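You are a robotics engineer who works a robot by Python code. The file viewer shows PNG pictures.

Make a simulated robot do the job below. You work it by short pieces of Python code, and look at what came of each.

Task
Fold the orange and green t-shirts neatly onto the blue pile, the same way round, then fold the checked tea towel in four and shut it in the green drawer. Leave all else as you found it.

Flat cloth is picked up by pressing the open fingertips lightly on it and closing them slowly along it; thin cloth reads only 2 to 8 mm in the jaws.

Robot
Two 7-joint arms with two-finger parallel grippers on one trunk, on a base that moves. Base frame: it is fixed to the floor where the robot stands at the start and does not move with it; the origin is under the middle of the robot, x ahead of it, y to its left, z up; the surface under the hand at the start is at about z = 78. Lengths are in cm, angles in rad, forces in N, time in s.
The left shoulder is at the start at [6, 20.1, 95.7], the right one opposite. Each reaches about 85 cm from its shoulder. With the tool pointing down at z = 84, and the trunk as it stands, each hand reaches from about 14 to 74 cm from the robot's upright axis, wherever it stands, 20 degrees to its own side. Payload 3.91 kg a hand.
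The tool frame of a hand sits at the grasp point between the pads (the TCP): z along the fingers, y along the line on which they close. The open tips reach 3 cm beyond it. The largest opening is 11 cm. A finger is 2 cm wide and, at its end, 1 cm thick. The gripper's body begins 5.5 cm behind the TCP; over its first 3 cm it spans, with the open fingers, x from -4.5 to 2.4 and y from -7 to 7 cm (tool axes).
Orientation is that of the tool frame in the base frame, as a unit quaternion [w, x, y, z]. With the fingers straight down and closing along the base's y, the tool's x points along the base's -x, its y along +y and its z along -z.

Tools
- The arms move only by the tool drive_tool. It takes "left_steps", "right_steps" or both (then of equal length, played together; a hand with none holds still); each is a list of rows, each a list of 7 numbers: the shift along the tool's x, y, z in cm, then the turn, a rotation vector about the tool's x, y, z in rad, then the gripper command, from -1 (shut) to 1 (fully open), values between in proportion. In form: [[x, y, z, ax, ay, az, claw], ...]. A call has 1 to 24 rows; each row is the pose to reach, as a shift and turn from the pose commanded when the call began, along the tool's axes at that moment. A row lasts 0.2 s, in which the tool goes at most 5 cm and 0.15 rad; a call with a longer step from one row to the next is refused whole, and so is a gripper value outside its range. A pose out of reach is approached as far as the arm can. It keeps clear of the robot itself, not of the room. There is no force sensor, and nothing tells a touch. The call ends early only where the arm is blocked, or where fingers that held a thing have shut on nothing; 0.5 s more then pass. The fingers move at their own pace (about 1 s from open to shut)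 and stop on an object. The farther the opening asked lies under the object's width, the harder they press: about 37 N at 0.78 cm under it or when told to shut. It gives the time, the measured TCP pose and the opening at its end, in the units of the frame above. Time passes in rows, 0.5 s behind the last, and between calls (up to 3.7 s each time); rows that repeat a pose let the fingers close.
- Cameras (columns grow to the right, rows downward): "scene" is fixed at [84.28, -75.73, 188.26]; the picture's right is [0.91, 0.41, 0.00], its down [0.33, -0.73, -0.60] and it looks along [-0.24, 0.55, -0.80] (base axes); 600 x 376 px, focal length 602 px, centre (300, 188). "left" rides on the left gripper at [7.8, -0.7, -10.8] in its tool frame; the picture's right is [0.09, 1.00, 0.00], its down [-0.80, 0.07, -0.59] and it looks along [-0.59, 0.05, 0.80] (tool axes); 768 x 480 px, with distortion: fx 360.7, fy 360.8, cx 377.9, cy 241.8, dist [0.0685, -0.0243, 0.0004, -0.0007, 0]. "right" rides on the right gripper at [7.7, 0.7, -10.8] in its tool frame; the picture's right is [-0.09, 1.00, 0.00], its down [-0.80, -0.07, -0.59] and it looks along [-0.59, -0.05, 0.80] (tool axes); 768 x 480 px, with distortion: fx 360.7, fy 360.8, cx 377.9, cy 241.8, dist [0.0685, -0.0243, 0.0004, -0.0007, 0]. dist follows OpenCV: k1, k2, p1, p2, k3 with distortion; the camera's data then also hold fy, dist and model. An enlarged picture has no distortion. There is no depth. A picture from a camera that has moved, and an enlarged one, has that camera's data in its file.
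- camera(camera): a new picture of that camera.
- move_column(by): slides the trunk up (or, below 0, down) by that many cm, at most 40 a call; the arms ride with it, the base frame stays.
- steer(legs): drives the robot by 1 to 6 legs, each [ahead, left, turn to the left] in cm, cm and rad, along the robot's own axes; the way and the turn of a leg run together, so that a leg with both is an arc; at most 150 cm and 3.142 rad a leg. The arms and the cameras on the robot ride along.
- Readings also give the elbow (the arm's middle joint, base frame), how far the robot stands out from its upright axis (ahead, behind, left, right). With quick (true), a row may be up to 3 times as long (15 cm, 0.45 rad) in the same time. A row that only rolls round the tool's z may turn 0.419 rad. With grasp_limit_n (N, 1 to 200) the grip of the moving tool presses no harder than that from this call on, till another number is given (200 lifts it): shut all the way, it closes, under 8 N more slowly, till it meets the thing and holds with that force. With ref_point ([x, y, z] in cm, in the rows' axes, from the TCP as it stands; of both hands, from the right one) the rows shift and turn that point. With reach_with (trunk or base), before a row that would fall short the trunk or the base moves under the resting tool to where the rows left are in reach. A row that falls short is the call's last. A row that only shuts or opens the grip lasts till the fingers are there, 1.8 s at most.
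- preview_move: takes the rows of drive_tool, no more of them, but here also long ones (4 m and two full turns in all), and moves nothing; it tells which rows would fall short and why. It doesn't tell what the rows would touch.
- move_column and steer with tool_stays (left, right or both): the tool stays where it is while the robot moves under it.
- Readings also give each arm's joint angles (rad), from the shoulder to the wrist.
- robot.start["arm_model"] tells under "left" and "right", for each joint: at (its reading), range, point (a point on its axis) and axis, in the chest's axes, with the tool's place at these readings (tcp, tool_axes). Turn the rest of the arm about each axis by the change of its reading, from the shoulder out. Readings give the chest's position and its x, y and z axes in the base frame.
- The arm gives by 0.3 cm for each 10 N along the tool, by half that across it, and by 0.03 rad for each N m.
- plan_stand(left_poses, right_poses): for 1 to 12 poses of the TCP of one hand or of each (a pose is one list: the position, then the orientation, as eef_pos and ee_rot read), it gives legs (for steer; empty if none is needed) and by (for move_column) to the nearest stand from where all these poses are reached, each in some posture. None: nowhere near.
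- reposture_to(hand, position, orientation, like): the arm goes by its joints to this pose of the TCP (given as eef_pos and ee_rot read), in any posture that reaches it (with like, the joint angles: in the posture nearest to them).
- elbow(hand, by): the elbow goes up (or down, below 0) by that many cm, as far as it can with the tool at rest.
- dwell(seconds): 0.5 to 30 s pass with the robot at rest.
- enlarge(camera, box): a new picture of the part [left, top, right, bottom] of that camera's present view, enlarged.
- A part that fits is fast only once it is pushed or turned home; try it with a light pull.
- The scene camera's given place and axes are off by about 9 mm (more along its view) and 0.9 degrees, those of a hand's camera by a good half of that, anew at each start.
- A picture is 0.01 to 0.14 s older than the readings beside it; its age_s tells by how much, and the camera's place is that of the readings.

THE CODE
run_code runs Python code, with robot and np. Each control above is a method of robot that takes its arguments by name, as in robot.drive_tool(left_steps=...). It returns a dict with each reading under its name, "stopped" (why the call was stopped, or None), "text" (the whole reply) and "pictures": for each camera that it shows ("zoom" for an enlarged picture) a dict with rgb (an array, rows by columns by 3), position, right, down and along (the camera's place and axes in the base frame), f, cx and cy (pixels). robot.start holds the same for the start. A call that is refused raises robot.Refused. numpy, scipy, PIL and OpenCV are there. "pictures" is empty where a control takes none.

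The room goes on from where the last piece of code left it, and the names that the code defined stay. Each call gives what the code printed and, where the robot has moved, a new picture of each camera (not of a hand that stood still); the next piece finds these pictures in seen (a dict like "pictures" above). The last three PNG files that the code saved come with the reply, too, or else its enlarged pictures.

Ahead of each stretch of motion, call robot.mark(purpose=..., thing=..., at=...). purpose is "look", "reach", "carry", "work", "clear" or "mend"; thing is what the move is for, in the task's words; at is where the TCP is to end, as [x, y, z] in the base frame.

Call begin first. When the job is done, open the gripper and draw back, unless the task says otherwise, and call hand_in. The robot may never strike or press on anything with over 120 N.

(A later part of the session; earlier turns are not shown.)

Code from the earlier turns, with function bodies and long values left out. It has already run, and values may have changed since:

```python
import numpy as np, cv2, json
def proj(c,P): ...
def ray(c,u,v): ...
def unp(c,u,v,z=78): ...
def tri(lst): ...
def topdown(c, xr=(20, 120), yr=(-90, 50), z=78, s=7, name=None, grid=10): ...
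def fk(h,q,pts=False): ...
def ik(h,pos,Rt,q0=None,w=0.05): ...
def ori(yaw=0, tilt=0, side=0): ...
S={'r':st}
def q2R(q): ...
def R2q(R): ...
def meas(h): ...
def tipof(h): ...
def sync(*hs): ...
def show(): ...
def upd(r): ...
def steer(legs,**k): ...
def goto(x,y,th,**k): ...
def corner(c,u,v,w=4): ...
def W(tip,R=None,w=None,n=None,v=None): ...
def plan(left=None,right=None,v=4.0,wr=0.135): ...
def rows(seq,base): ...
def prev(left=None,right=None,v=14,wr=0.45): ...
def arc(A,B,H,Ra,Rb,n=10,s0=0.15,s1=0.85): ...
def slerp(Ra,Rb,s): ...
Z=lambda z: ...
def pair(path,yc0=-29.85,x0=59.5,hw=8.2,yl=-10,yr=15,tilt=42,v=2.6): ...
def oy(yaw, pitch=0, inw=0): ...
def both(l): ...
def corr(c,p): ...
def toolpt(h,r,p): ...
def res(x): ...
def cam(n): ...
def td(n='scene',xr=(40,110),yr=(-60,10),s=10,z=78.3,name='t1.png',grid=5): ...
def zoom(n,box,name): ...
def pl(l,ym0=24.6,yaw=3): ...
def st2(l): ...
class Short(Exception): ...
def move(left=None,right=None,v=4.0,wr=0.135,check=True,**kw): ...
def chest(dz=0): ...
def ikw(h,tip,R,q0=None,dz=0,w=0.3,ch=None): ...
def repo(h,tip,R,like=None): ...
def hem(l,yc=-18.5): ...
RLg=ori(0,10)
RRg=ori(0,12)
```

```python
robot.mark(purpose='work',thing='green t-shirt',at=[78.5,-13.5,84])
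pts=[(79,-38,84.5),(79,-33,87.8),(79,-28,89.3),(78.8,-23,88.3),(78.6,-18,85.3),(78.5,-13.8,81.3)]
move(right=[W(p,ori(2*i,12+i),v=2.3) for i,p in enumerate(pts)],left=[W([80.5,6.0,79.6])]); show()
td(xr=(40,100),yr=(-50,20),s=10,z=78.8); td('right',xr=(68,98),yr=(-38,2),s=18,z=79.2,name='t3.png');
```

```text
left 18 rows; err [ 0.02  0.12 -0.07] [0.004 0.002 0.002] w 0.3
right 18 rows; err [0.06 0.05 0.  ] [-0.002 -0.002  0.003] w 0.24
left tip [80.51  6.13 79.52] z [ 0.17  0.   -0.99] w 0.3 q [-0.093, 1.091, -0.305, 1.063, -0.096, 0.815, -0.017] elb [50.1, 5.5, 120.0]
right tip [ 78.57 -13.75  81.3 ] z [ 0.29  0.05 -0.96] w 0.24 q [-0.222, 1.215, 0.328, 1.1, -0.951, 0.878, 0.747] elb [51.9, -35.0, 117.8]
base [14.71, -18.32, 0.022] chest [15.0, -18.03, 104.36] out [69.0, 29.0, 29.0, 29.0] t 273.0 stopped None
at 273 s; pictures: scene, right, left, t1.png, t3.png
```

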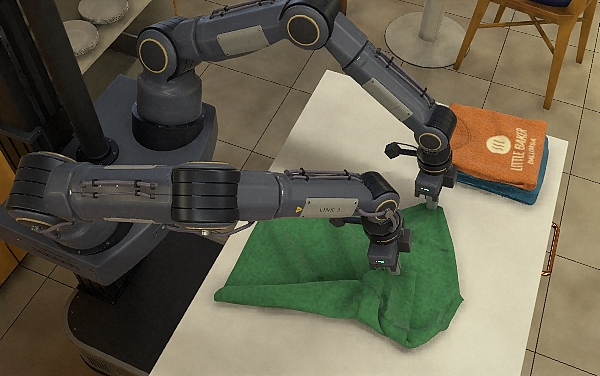

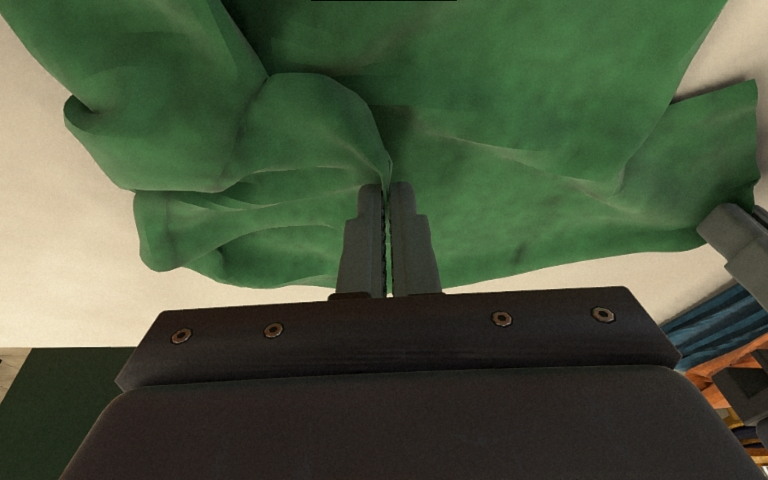

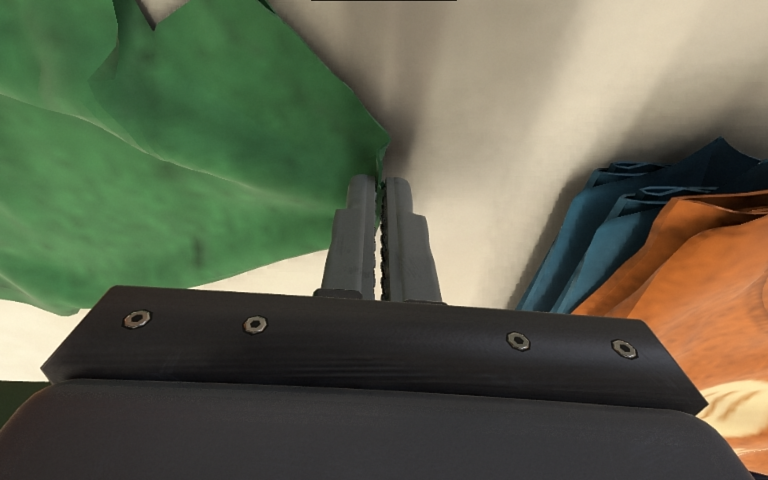

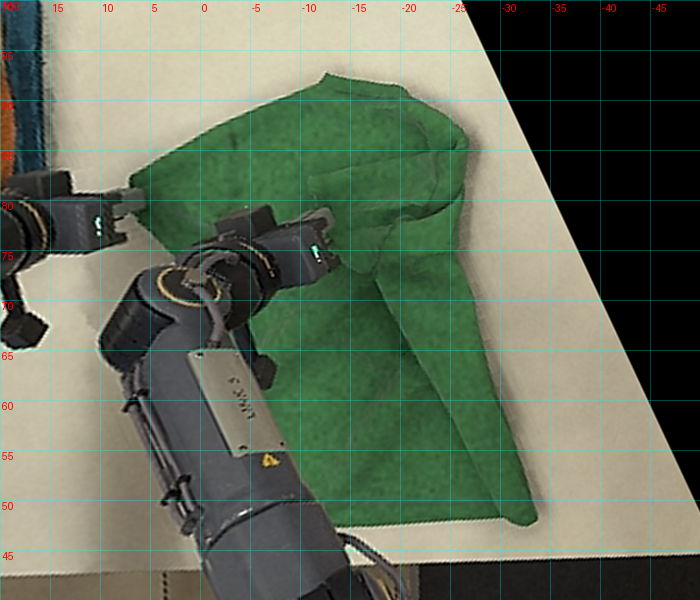

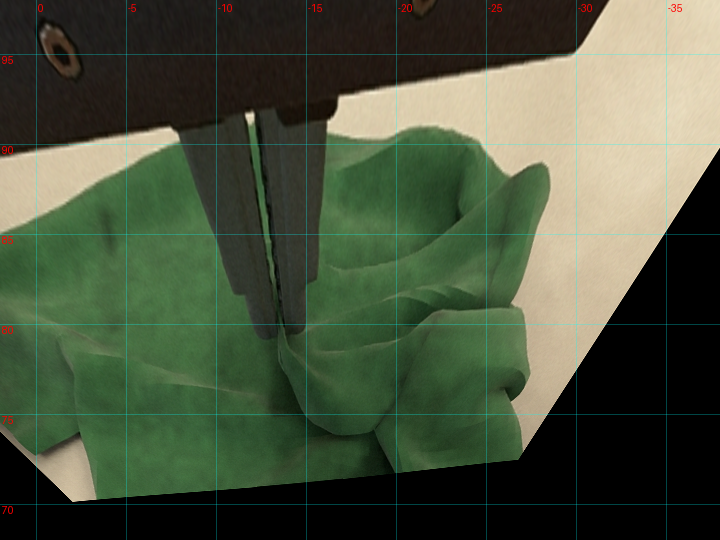

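```python
robot.mark(purpose='reach',thing='green t-shirt',at=[50,-34,92])
move(right=[W([78.5,-13.6,80.3],n=1),W(None,w=2.8,n=4),W([78,-13.6,85],v=2.5),W([49,-36,90],ori(0,0),3.4,v=4.8)])
robot.mark(purpose='work',thing='green t-shirt',at=[80,-21.5,84.5])
pts=[(80.5,2.5,84.3),(80.5,-2.5,87.5),(80.6,-7.5,89),(80.8,-12.5,88.3),(81,-17,85.8),(81,-21.3,82)]
move(left=[W(p,ori(-2*i,10+1.5*i,2*i),v=2.3) for i,p in enumerate(pts)]); show()
td(xr=(40,100),yr=(-50,20),s=10,z=79.3); td('right',xr=(42,72),yr=(-42,-2),s=18,z=78.8,name='t3.png');
```

```text
right 15 rows; err [ 0.05 -0.02  0.01] [0.002 0.004 0.   ] w 3.36
left 18 rows; err [-0.03 -0.06 -0.03] [ 0.003 -0.003 -0.003] w 0.3
left tip [ 80.97 -21.36  81.98] z [ 0.32  0.12 -0.94] w 0.3 q [-0.618, 1.351, -0.407, 0.867, -0.222, 0.881, 0.445] elb [47.5, -12.7, 117.8]
right tip [ 49.03 -36.13  89.94] z [-0.  0. -1.] w 3.36 q [0.188, 0.284, 0.394, 2.208, -0.62, 0.848, 0.674] elb [30.7, -50.7, 134.2]
base [14.71, -18.32, 0.022] chest [14.9, -18.17, 104.34] out [68.0, 29.0, 30.0, 40.0] t 281.4 stopped None
at 281 s; pictures: scene, right, left, t1.png, t3.png
```

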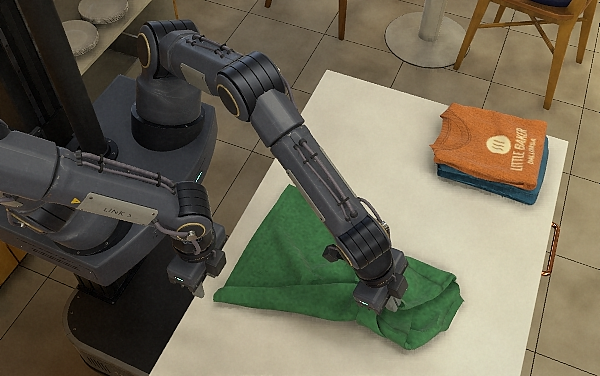

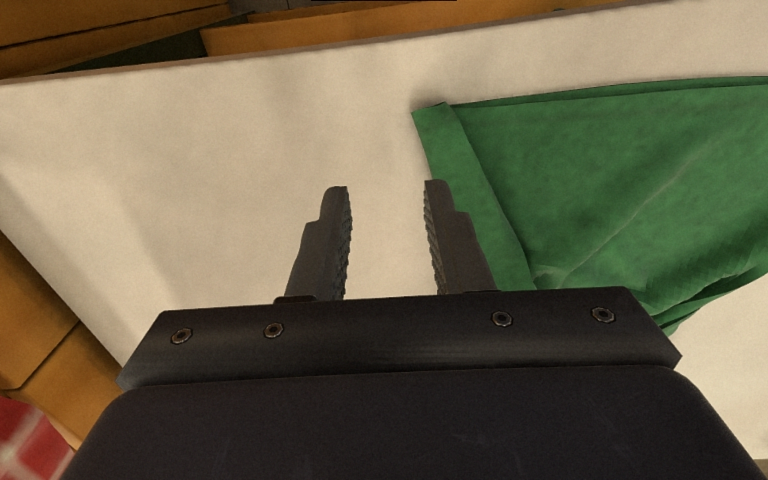

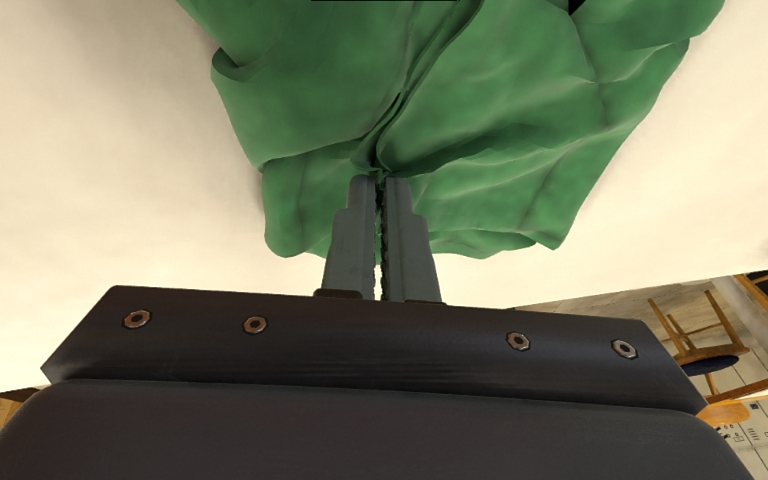

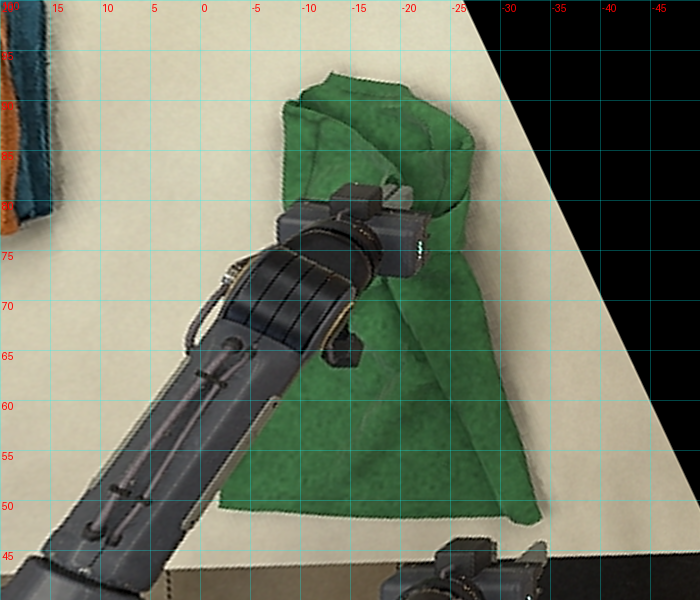

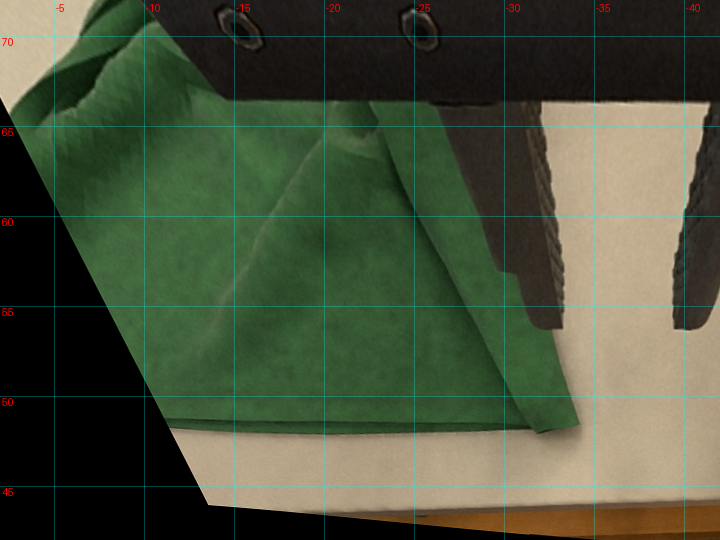

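```python
robot.mark(purpose='clear',thing='green t-shirt',at=[84,-20,87])
move(left=[W([81,-21.8,80.7],n=2),W(None,w=2.5,n=4),W([81.3,-25,80.4],v=1.3),W([83,-23,85],ori(-10,24),6,v=2.5),W([87.5,-18.3,83.5],ori(-5,31),11,v=2.5)],right=[None,None,None,None,W([49.5,-31.8,84],ori(12,0),3.2)]); show()
td(xr=(40,100),yr=(-50,20),s=10,z=79.3); td('right',xr=(43,63),yr=(-42,-22),s=32,z=79,name='t3.png',grid=2); td('left',xr=(75,100),yr=(-33,-3),s=24,z=79.5,name='t2.png',grid=2);
```

```text
left 15 rows; err [-0.    0.05 -0.07] [ 0.002  0.    -0.003] w 11.01
right 15 rows; err [ 0.06 -0.06 -0.01] [-0.002 -0.004 -0.001] w 3.36
left tip [ 87.5  -18.25  83.43] z [ 0.51 -0.04 -0.86] w 11.01 q [-0.494, 1.288, -0.375, 0.923, -0.194, 0.56, 0.393] elb [49.1, -8.5, 118.5]
right tip [ 49.57 -31.86  83.99] z [ 0. -0. -1.] w 3.36 q [0.096, 0.534, 0.379, 2.218, -0.881, 0.717, 0.817] elb [38.5, -49.3, 131.1]
base [14.71, -18.32, 0.022] chest [14.92, -18.15, 104.3] out [74.0, 29.0, 30.0, 39.0] t 290.9 stopped None
at 291 s; pictures: scene, right, left, t1.png, t3.png, t2.png
```

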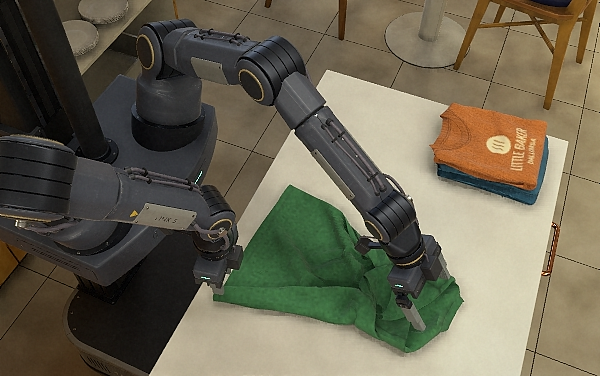

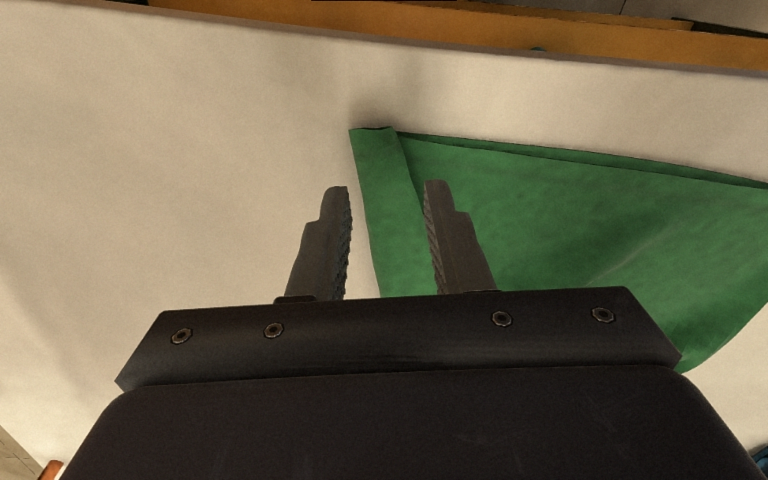

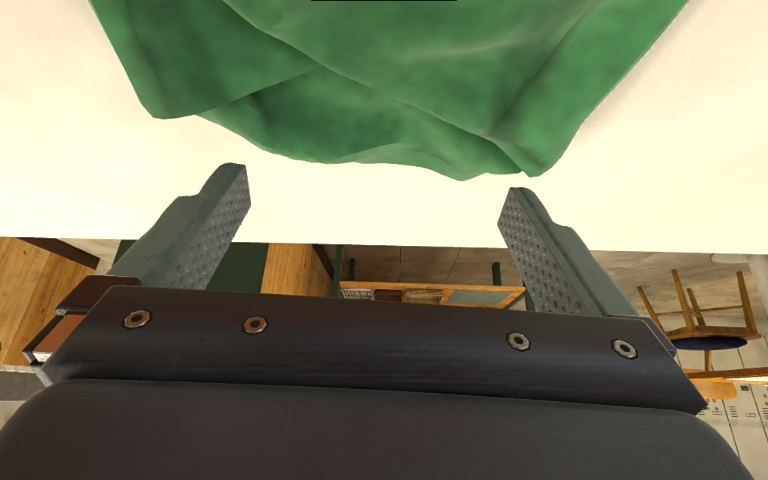

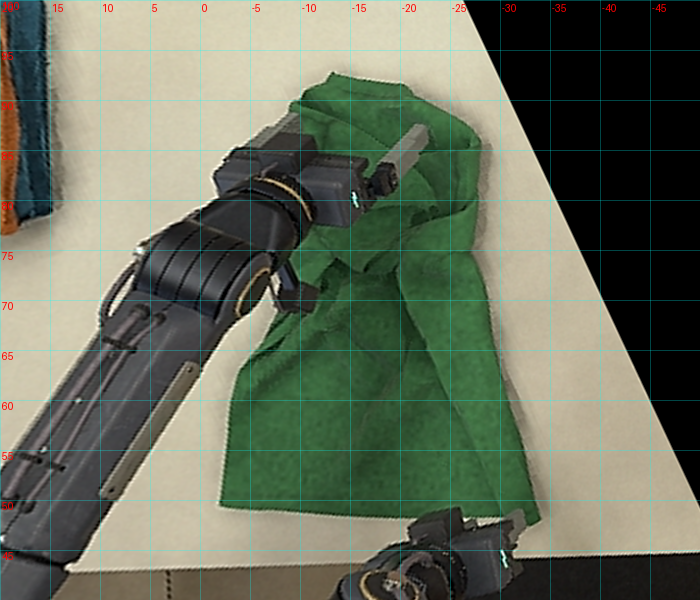

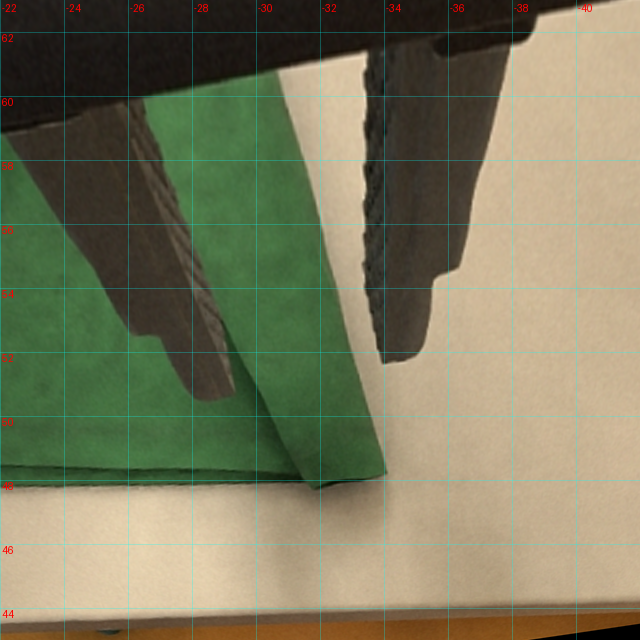

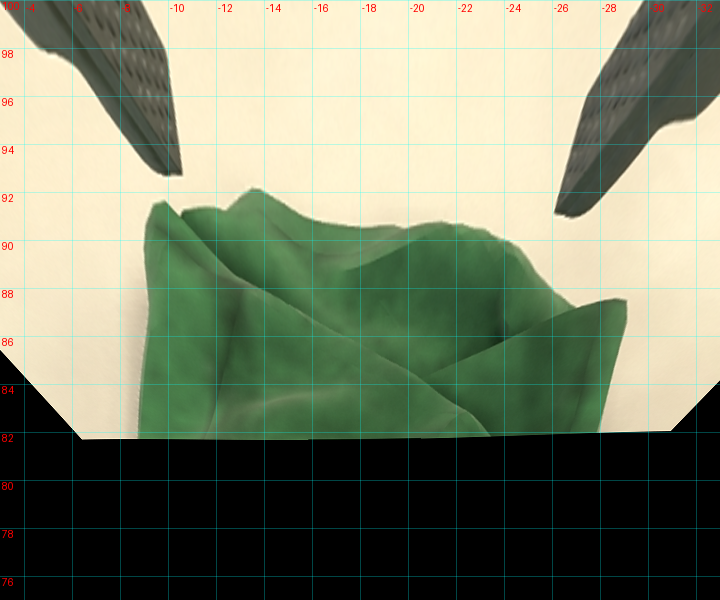

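```python
robot.mark(purpose='work',thing='green t-shirt',at=[46,-22.5,83])
Rr=ori(12,0); a=Rr[:,1]; g=np.array([49.6,-32.1,0])
move(left=[W([86.4,-19.7,80.5],v=2),W([86.4,-19.7,78.8],v=0.8)],right=[W(g+Z(80.3),Rr,3.6,v=2),W(g+Z(77.95),v=0.9),W(None,n=1),W(g+1.4*a+Z(77.95),w=0,n=8),W(None,n=3)])
move(right=[W([49,-29.3,81],ori(8,0),v=1.4),W([47.8,-26,82.5],ori(4,0),v=1.4),W([46.3,-22.6,80.6],ori(0,0),v=1.2)]); show()
td(xr=(40,100),yr=(-50,20),s=10,z=79.3);
```

```text
left 17 rows; err [0.06 0.04 0.18] [-0.004 -0.004 -0.003] w 11.01
right 17 rows; err [ 0.18 -0.05  0.24] [ 0.004 -0.002 -0.001] w 0.51
right 10 rows; err [ 0.05  0.03 -0.04] [0.    0.    0.004] w 0.51
left tip [ 86.47 -19.67  79.  ] z [ 0.52 -0.05 -0.85] w 11.01 q [-0.51, 1.365, -0.396, 0.946, -0.192, 0.469, 0.449] elb [49.4, -10.0, 116.3]
right tip [ 46.35 -22.57  80.56] z [ 0.  0. -1.] w 0.51 q [-0.265, 0.752, 0.281, 2.203, -0.972, 0.62, 1.421] elb [43.4, -40.4, 129.6]
base [14.71, -18.32, 0.022] chest [14.9, -18.11, 104.28] out [73.0, 29.0, 30.0, 31.0] t 296.8 stopped None
at 297 s; pictures: scene, right, left, t1.png
```

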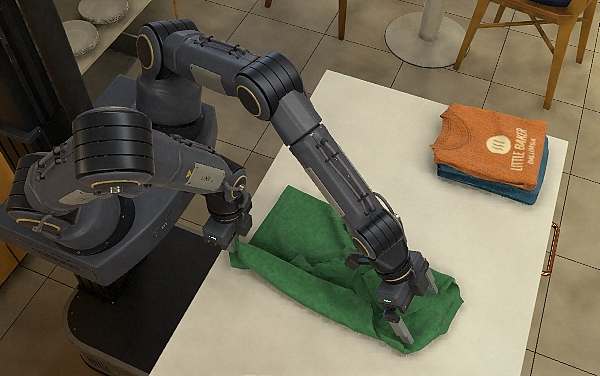

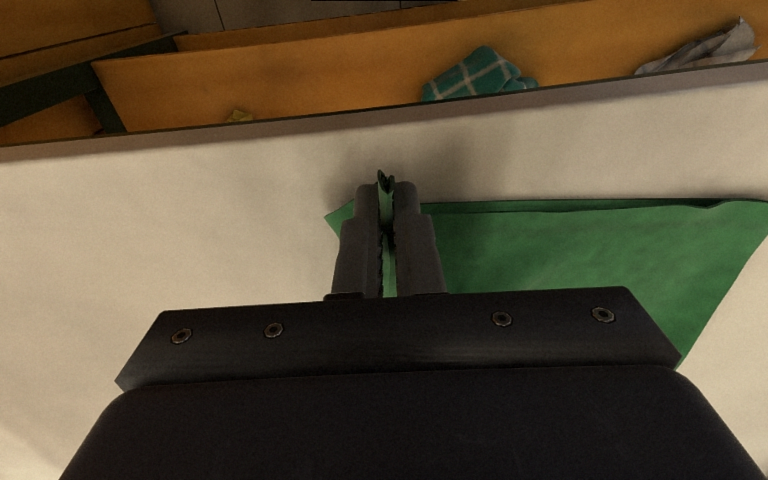

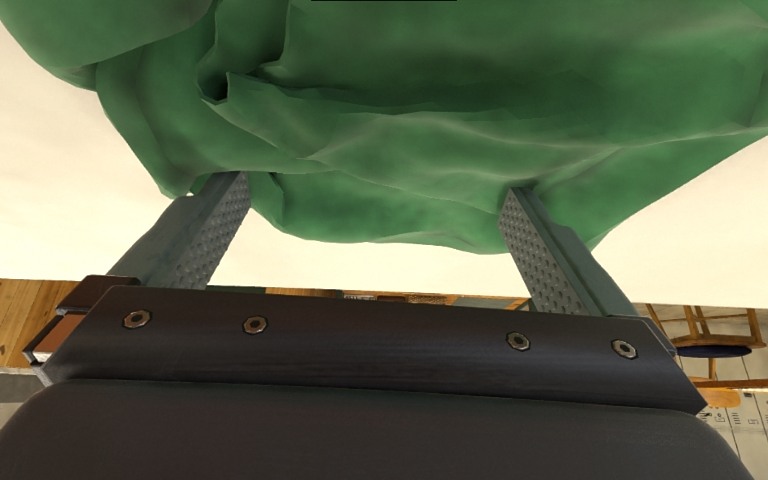

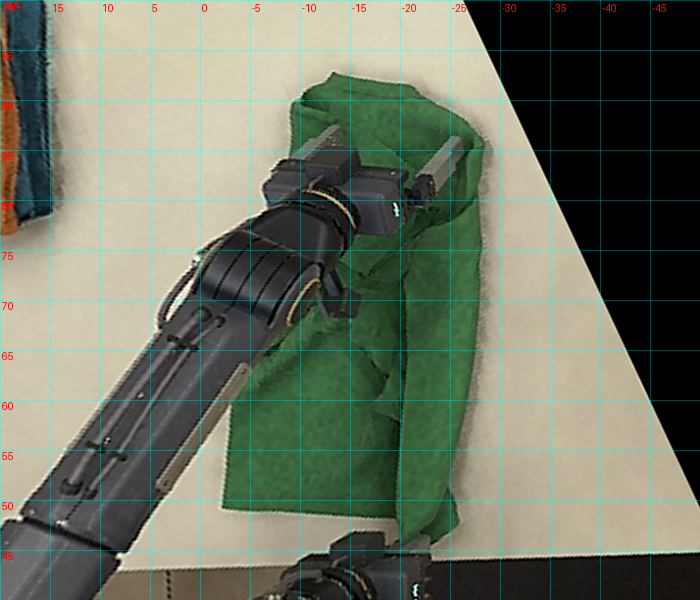

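```python
move(right=[W([43.8,-23.8,80.3],v=0.8)]); show()
td(xr=(40,100),yr=(-50,20),s=10,z=79.3); zoom('scene',[300,250,480,370],'z1.png');
```

```text
right 4 rows; err [ 0.13 -0.01 -0.05] [0.    0.    0.004] w 0.51
left tip [ 86.47 -19.67  78.99] z [ 0.52 -0.05 -0.85] w 11.01 q [-0.508, 1.365, -0.396, 0.946, -0.192, 0.469, 0.447] elb [49.4, -10.0, 116.3]
right tip [ 43.93 -23.81  80.25] z [ 0.  0. -1.] w 0.51 q [-0.297, 0.724, 0.243, 2.295, -1.025, 0.557, 1.501] elb [42.5, -40.2, 130.3]
base [14.71, -18.32, 0.022] chest [14.9, -18.12, 104.28] out [73.0, 29.0, 30.0, 30.0] t 298.8 stopped None
at 299 s; pictures: scene, right, t1.png, z1.png
```

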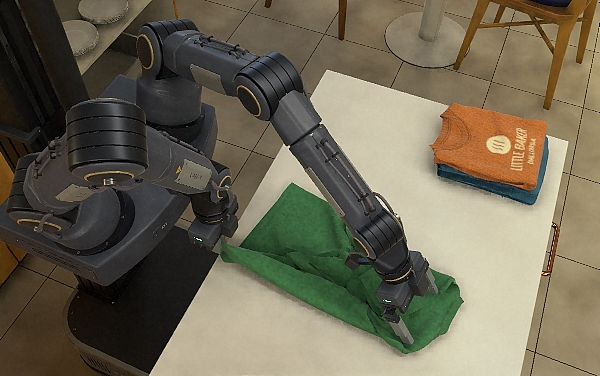

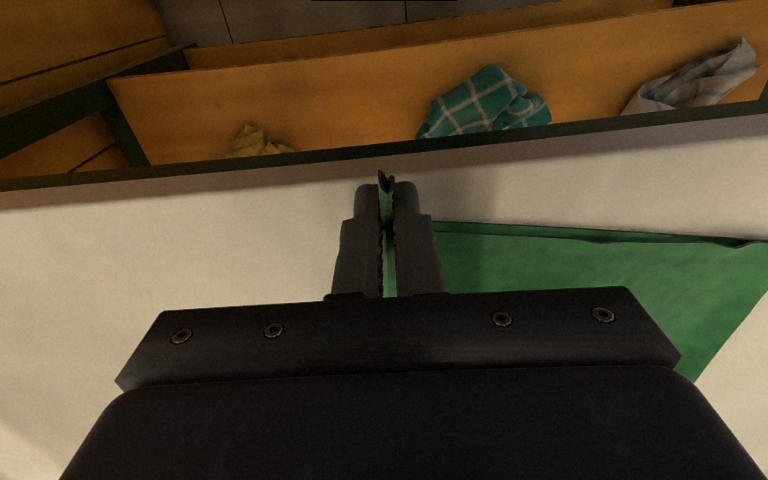

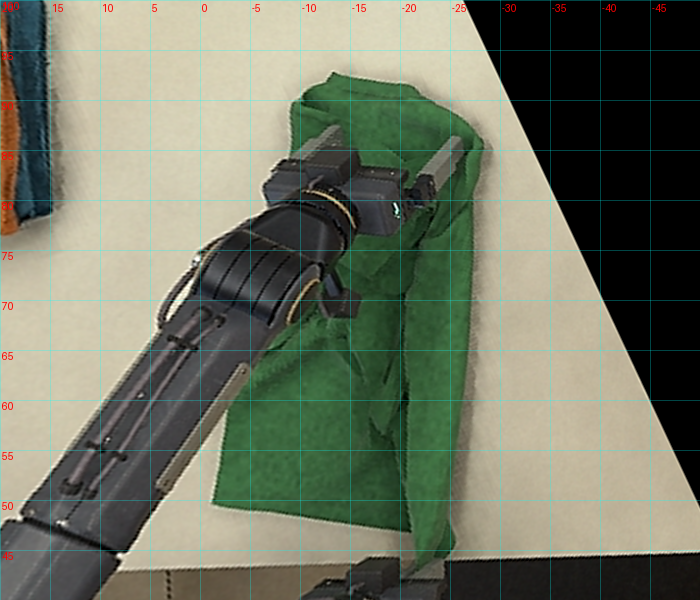

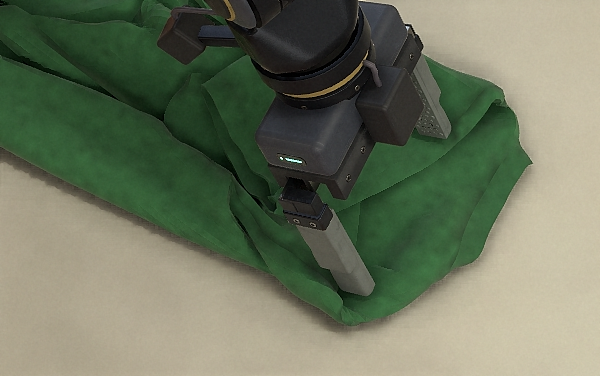

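```python
move(right=[W([45,-27,82],v=1.6),W([45.8,-34,80.8],v=1.6),W([45.8,-36,80],v=1.2)]); 
td(xr=(40,100),yr=(-50,20),s=10,z=79.0);
```

```text
right 10 rows; err [ 0.05 -0.04 -0.06] [ 0.004 -0.     0.006] w 0.51
at 304 s; pictures: scene, right, t1.png
```

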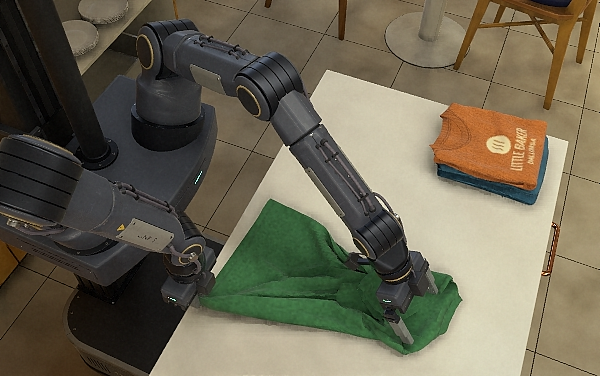

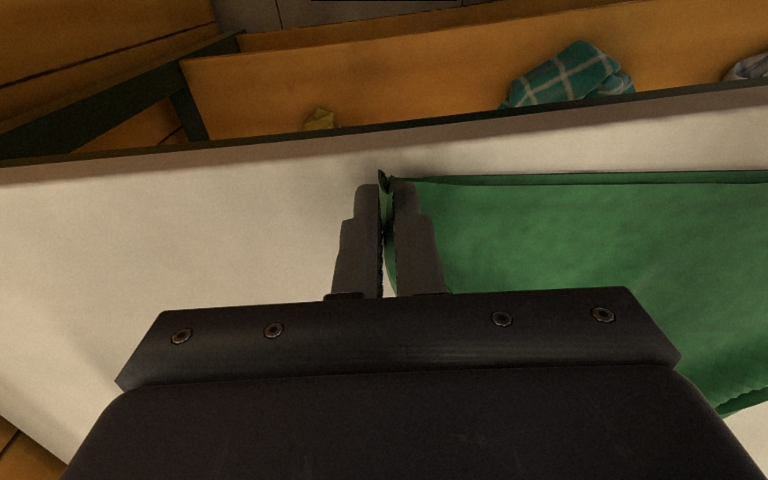

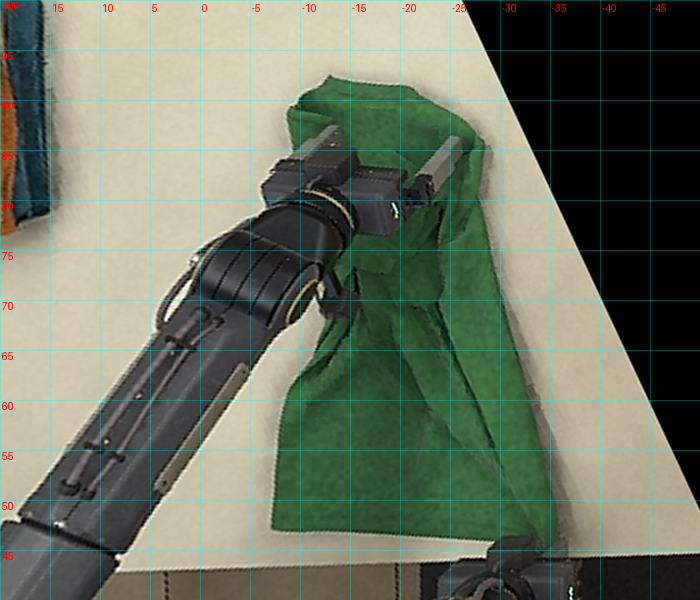

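```python
robot.mark(purpose='mend',thing='green t-shirt',at=[78,-21,89])
move(left=[W([86,-19.7,83],v=2.5),W([77.5,-21,87],ori(-15,12),3.2)]); show()
td(xr=(40,100),yr=(-50,20),s=10,z=79.3); cl=td('left',xr=(68,96),yr=(-34,-4),s=24,z=80,name='t2.png',grid=2); zs=zoom('scene',[330,240,480,370],'z1.png');
```

```text
left 5 rows; err [ 0.02  0.08 -0.07] [0.002 0.003 0.002] w 3.21
left tip [ 77.51 -20.92  86.92] z [ 0.2  -0.05 -0.98] w 3.21 q [-0.532, 1.143, -0.237, 1.005, -0.161, 0.946, 0.215] elb [47.0, -7.2, 122.8]
right tip [ 45.85 -36.    79.95] z [-0.  0. -1.] w 0.51 q [0.098, 0.543, 0.169, 2.367, -1.077, 0.501, 1.087] elb [38.7, -49.3, 130.9]
base [14.71, -18.32, 0.022] chest [14.93, -18.15, 104.29] out [66.0, 29.0, 30.0, 38.0] t 305.5 stopped None
at 306 s; pictures: scene, left, t1.png, t2.png, z1.png
```

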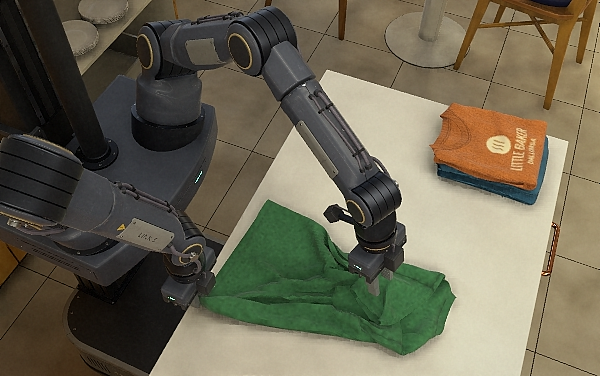

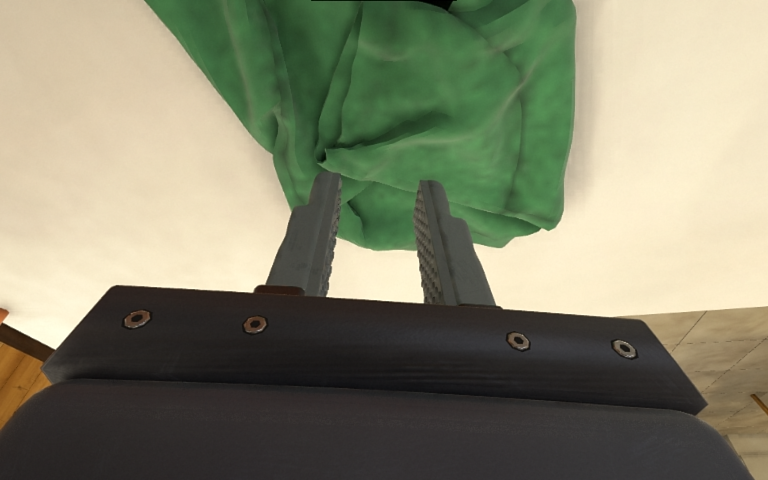

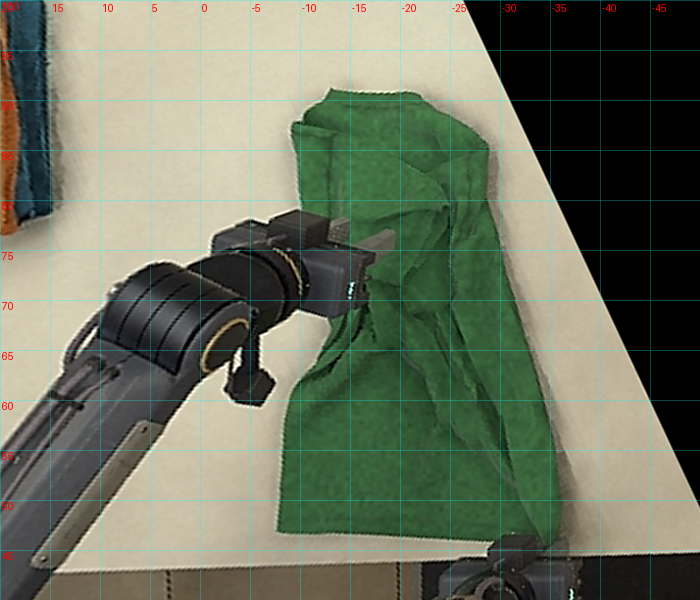

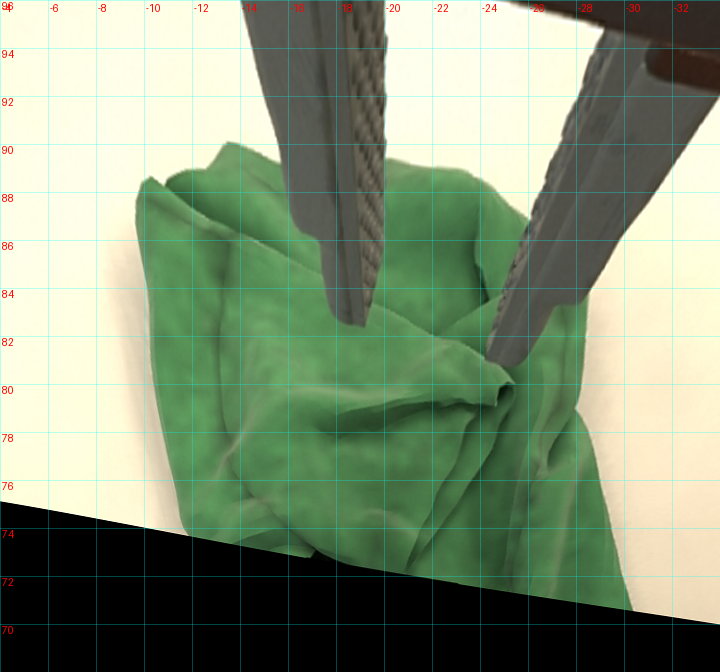

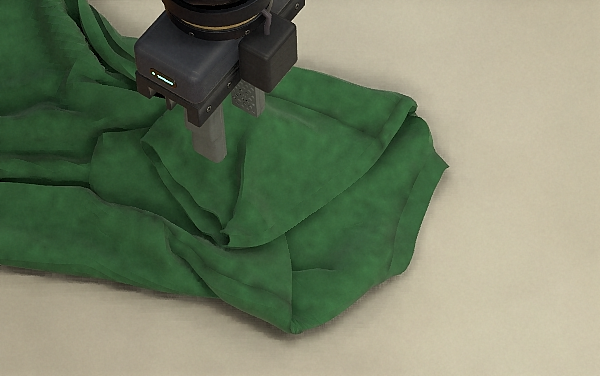

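```python
zl=zoom('left',[250,60,470,240],'z2.png')
print('tip',*tri([(cl,324,150),(zs,229,235)])); print('tip low',*tri([(cl,318,161),(zs,226,247)])); print('cross',*tri([(cl,366,179),(zs,287,229)])); print('corner',*tri([(cl,555,229),(zs,417,104)])); print('ridge end',*tri([(cl,440,124),(zs,247,152)]))
```

```text
tip [ 79.37229824 -24.6426845   79.94690387] [np.float64(0.15553218128819593), np.float64(0.1555321812882173)]
tip low [ 79.70976784 -25.36141739  80.10336278] [np.float64(0.1496933680107974), np.float64(0.14969336801080912)]
cross [ 82.59495385 -22.51550474  79.34284121] [np.float64(0.3670479539024913), np.float64(0.3670479539024974)]
corner [ 87.96228785 -10.1106677   80.53209703] [np.float64(0.03149615347853645), np.float64(0.03149615347852337)]
ridge end [ 78.62299247 -17.88201801  79.64574659] [np.float64(0.27608208080578167), np.float64(0.27608208080578495)]
at 306 s; pictures: z2.png
```

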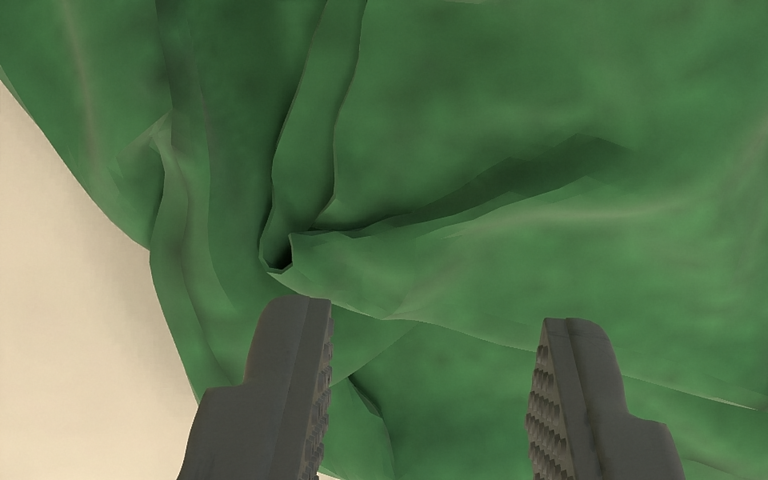

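```python
Rl=ori(-8,12)
move(left=[W([80.3,-24.1,82],Rl,3.3,v=2.5),W([80.3,-24.1,79.55],v=1),W([80.3,-23.3,79.55],w=0,n=7),W(None,n=3),W([80.3,-21.5,83],v=1.5)])
print(S['r']['left_grip_width'])
if S['r']['left_grip_width']>0.12:
    pts=[(80.5,-16.5,86.5),(81,-10,88.5),(81.5,-3.5,86.5),(82,2,82.5),(82.5,6,80.3)]
    move(left=[W(p,ori(-8+2*i,12),v=2.3) for i,p in enumerate(pts)],right=[None,None,None,W([46.3,-33,79.8],v=2.3),W([46.5,-31,79.6],v=2.3)]); show()
td(xr=(40,100),yr=(-50,20),s=10,z=79.0);
```

```text
left 19 rows; err [-0.    0.08 -0.02] [ 0.003  0.    -0.001] w 0.33
0.33
left 14 rows; err [-0.05  0.07 -0.02] [ 0.002  0.003 -0.004] w 0.36
right 14 rows; err [ 0.06  0.04 -0.08] [0.    0.    0.006] w 0.51
left tip [82.44  6.07 80.27] z [ 0.2   0.   -0.98] w 0.36 q [-0.068, 1.11, -0.264, 0.99, -0.134, 0.834, -0.007] elb [50.4, 6.0, 119.1]
right tip [ 46.56 -30.96  79.52] z [ 0.  0. -1.] w 0.51 q [-0.063, 0.644, 0.185, 2.314, -1.07, 0.522, 1.255] elb [41.5, -45.8, 130.1]
base [14.71, -18.32, 0.022] chest [14.94, -18.08, 104.29] out [71.0, 29.0, 29.0, 35.0] t 313.1 stopped None
at 313 s; pictures: scene, right, left, t1.png
```

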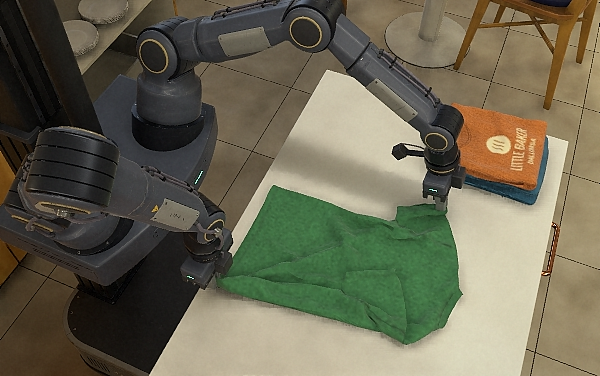

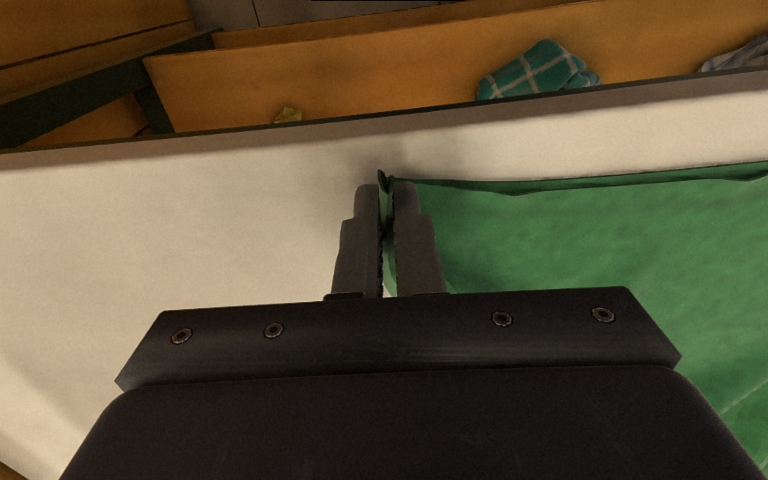

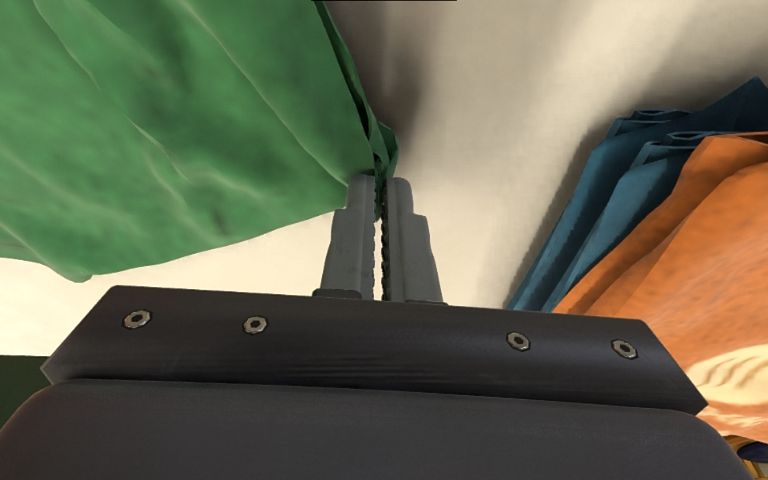

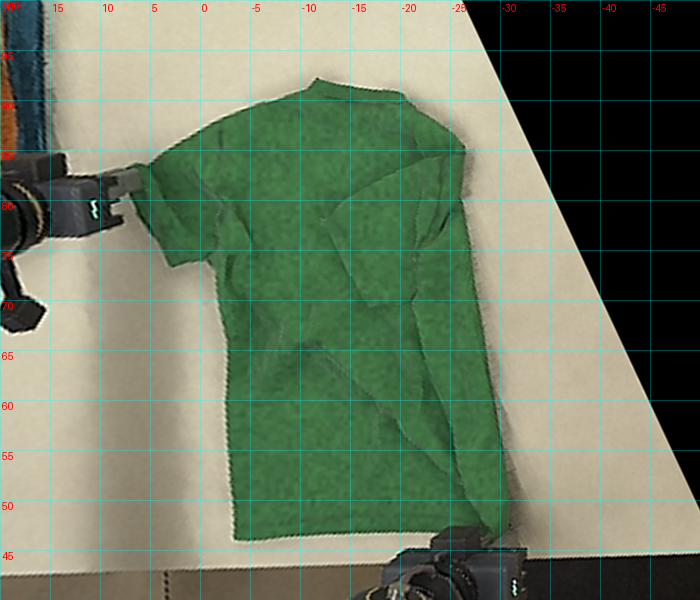

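```python
robot.mark(purpose='mend',thing='green t-shirt',at=[76,-14,89])
move(left=[W([82.5,6,79.5],n=1),W(None,w=2.6,n=4),W([82.3,8.5,79.3],v=1.3),W([80,8,85],v=3),W([49,-3,87],ori(0,0),3.2,v=4.8),W([48,-4.3,84])],
     right=[W([46.5,-31,79.3],n=1),W(None,w=2.6,n=4),W([46.5,-34.5,78.9],v=1.3),W([48,-34,85],v=3),W([70,-24,89],ori(10,8),3.2,v=4.8),W([76,-14.5,86.5],ori(12,12))]); show()
td(xr=(40,100),yr=(-50,20),s=10,z=79.0); cr=td('right',xr=(66,96),yr=(-32,-2),s=24,z=79.6,name='t2.png',grid=2); td('left',xr=(42,62),yr=(-16,4),s=24,z=78.5,name='t3.png',grid=2);
```

```text
left 21 rows; err [ 0.01  0.04 -0.11] [ 0.002 -0.004  0.002] w 3.24
right 21 rows; err [ 0.01  0.04 -0.06] [ 0.003 -0.004  0.   ] w 3.21
left tip [48.02 -4.25 83.89] z [ 0.  0. -1.] w 3.24 q [-0.653, 0.555, -0.443, 2.241, -0.243, 0.489, 0.463] elb [34.4, 2.1, 135.0]
right tip [ 76.02 -14.45  86.44] z [ 0.21  0.05 -0.98] w 3.21 q [-0.22, 1.11, 0.382, 1.127, -0.852, 1.031, 0.649] elb [50.6, -36.4, 120.7]
base [14.71, -18.32, 0.022] chest [14.92, -18.06, 104.26] out [64.0, 29.0, 30.0, 29.0] t 318.5 stopped None
at 319 s; pictures: scene, right, left, t1.png, t2.png, t3.png
```

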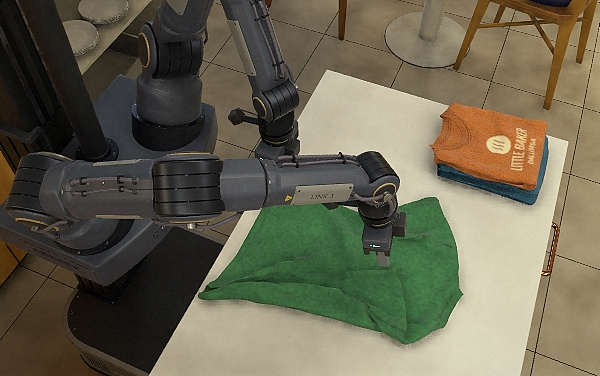

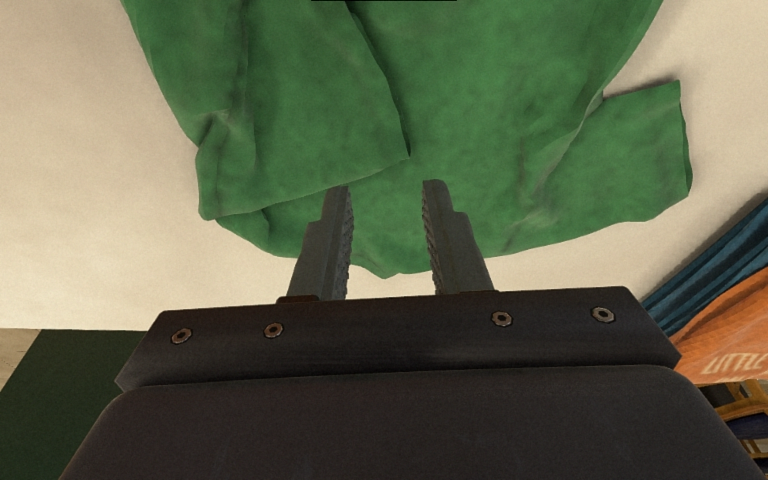

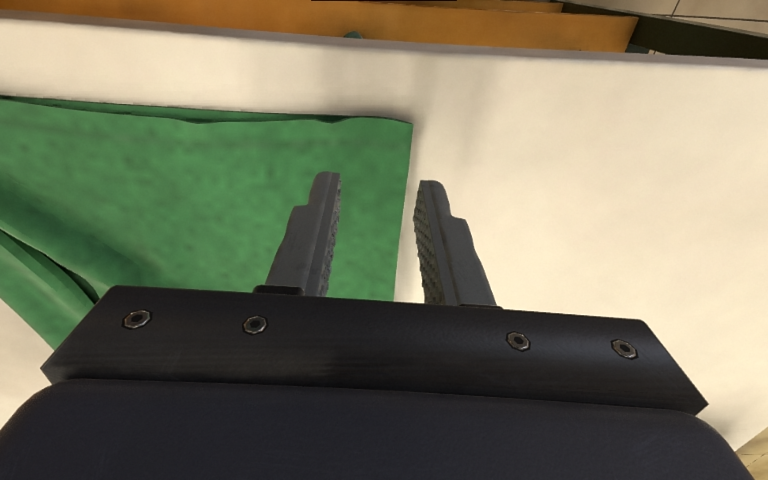

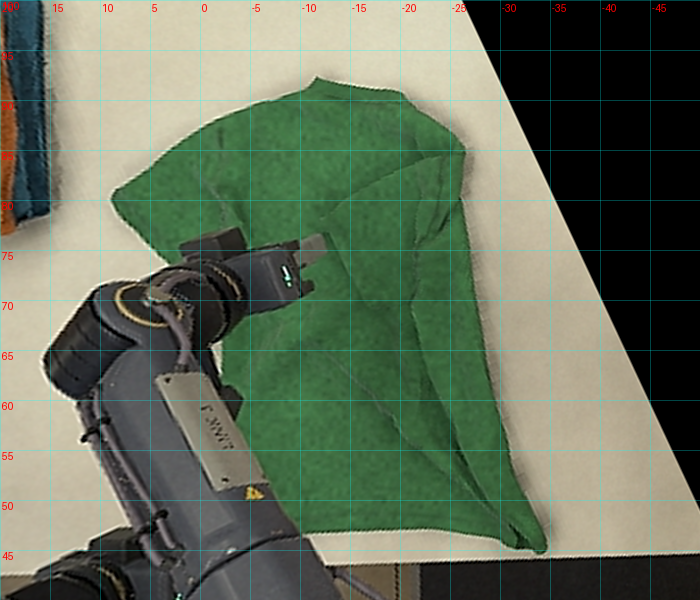

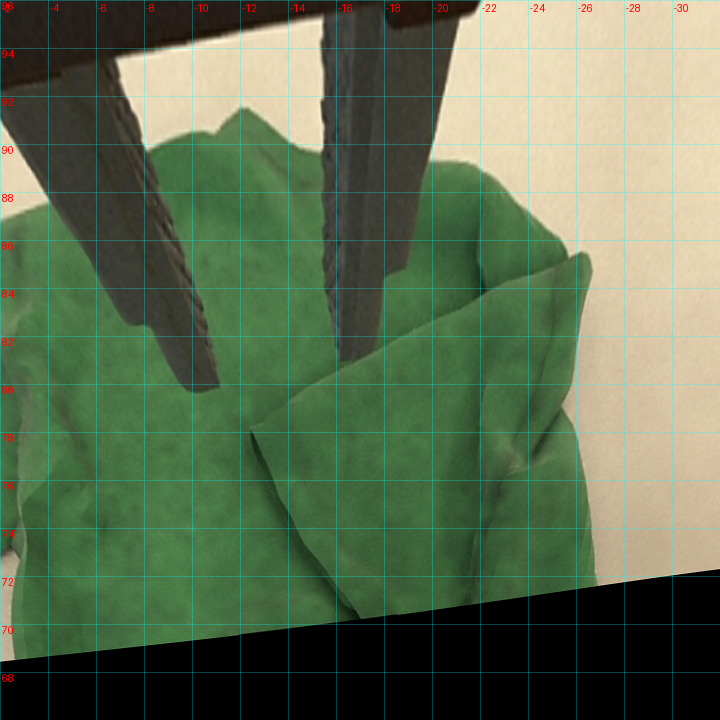

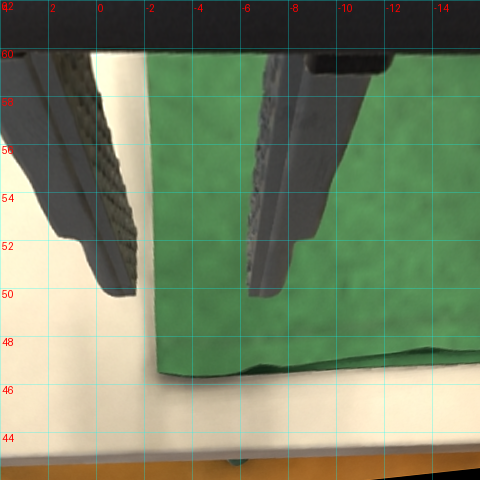

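```python
Rr=ori(8,12)
move(left=[W([48,-4.05,80.3],ori(0,0),3.3,v=2),W([48,-4.05,78.0],v=1),W(None,n=1),W([48,-5.4,78.0],w=0,n=7),W(None,n=3),W([48,-5.4,78.8],n=2)],
     right=[W([78.2,-13.4,82],Rr,3.3,v=2.5),W([78.2,-13.4,79.1],v=1),W(None,n=1),W([78.2,-14.2,79.1],w=0,n=7),W(None,n=3),W([78.8,-16,82.5],v=1.8)])
if S['r']['right_grip_width']>0.12:
    pts=[(80.5,-21,90,14),(83,-28,97,20),(84.5,-36,93.5,20),(85,-42,86,18),(84.5,-43.5,80.5,17)]
    move(right=[W(p[:3],ori(8-2*i,p[3]),v=2.6) for i,p in enumerate(pts)]); show()
td(xr=(40,100),yr=(-50,20),s=10,z=79.0);td('right',xr=(70,100),yr=(-50,-10),s=18,z=78.8,name='t2.png');
```

```text
left 20 rows; err [ 0.02  0.07 -0.01] [0.002 0.006 0.   ] w 0.39
right 20 rows; err [-0.    0.06 -0.04] [ 0.003  0.003 -0.   ] w 0.27
right 19 rows; err [ 0.05  0.04 -0.04] [ 0.004 -0.002  0.003] w 0.27
left tip [47.99 -5.43 78.75] z [-0.01  0.   -1.  ] w 0.39 q [-0.599, 0.747, -0.405, 2.231, -0.215, 0.316, 0.471] elb [39.3, -1.1, 132.0]
right tip [ 84.55 -43.45  80.46] z [ 0.29  0.   -0.96] w 0.27 q [0.279, 1.086, 0.353, 1.03, -0.838, 0.845, 0.309] elb [50.1, -50.7, 116.3]
base [14.71, -18.32, 0.022] chest [14.93, -18.13, 104.28] out [71.0, 29.0, 30.0, 41.0] t 328.5 stopped None
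at 329 s; pictures: scene, right, left, t1.png, t2.png
```

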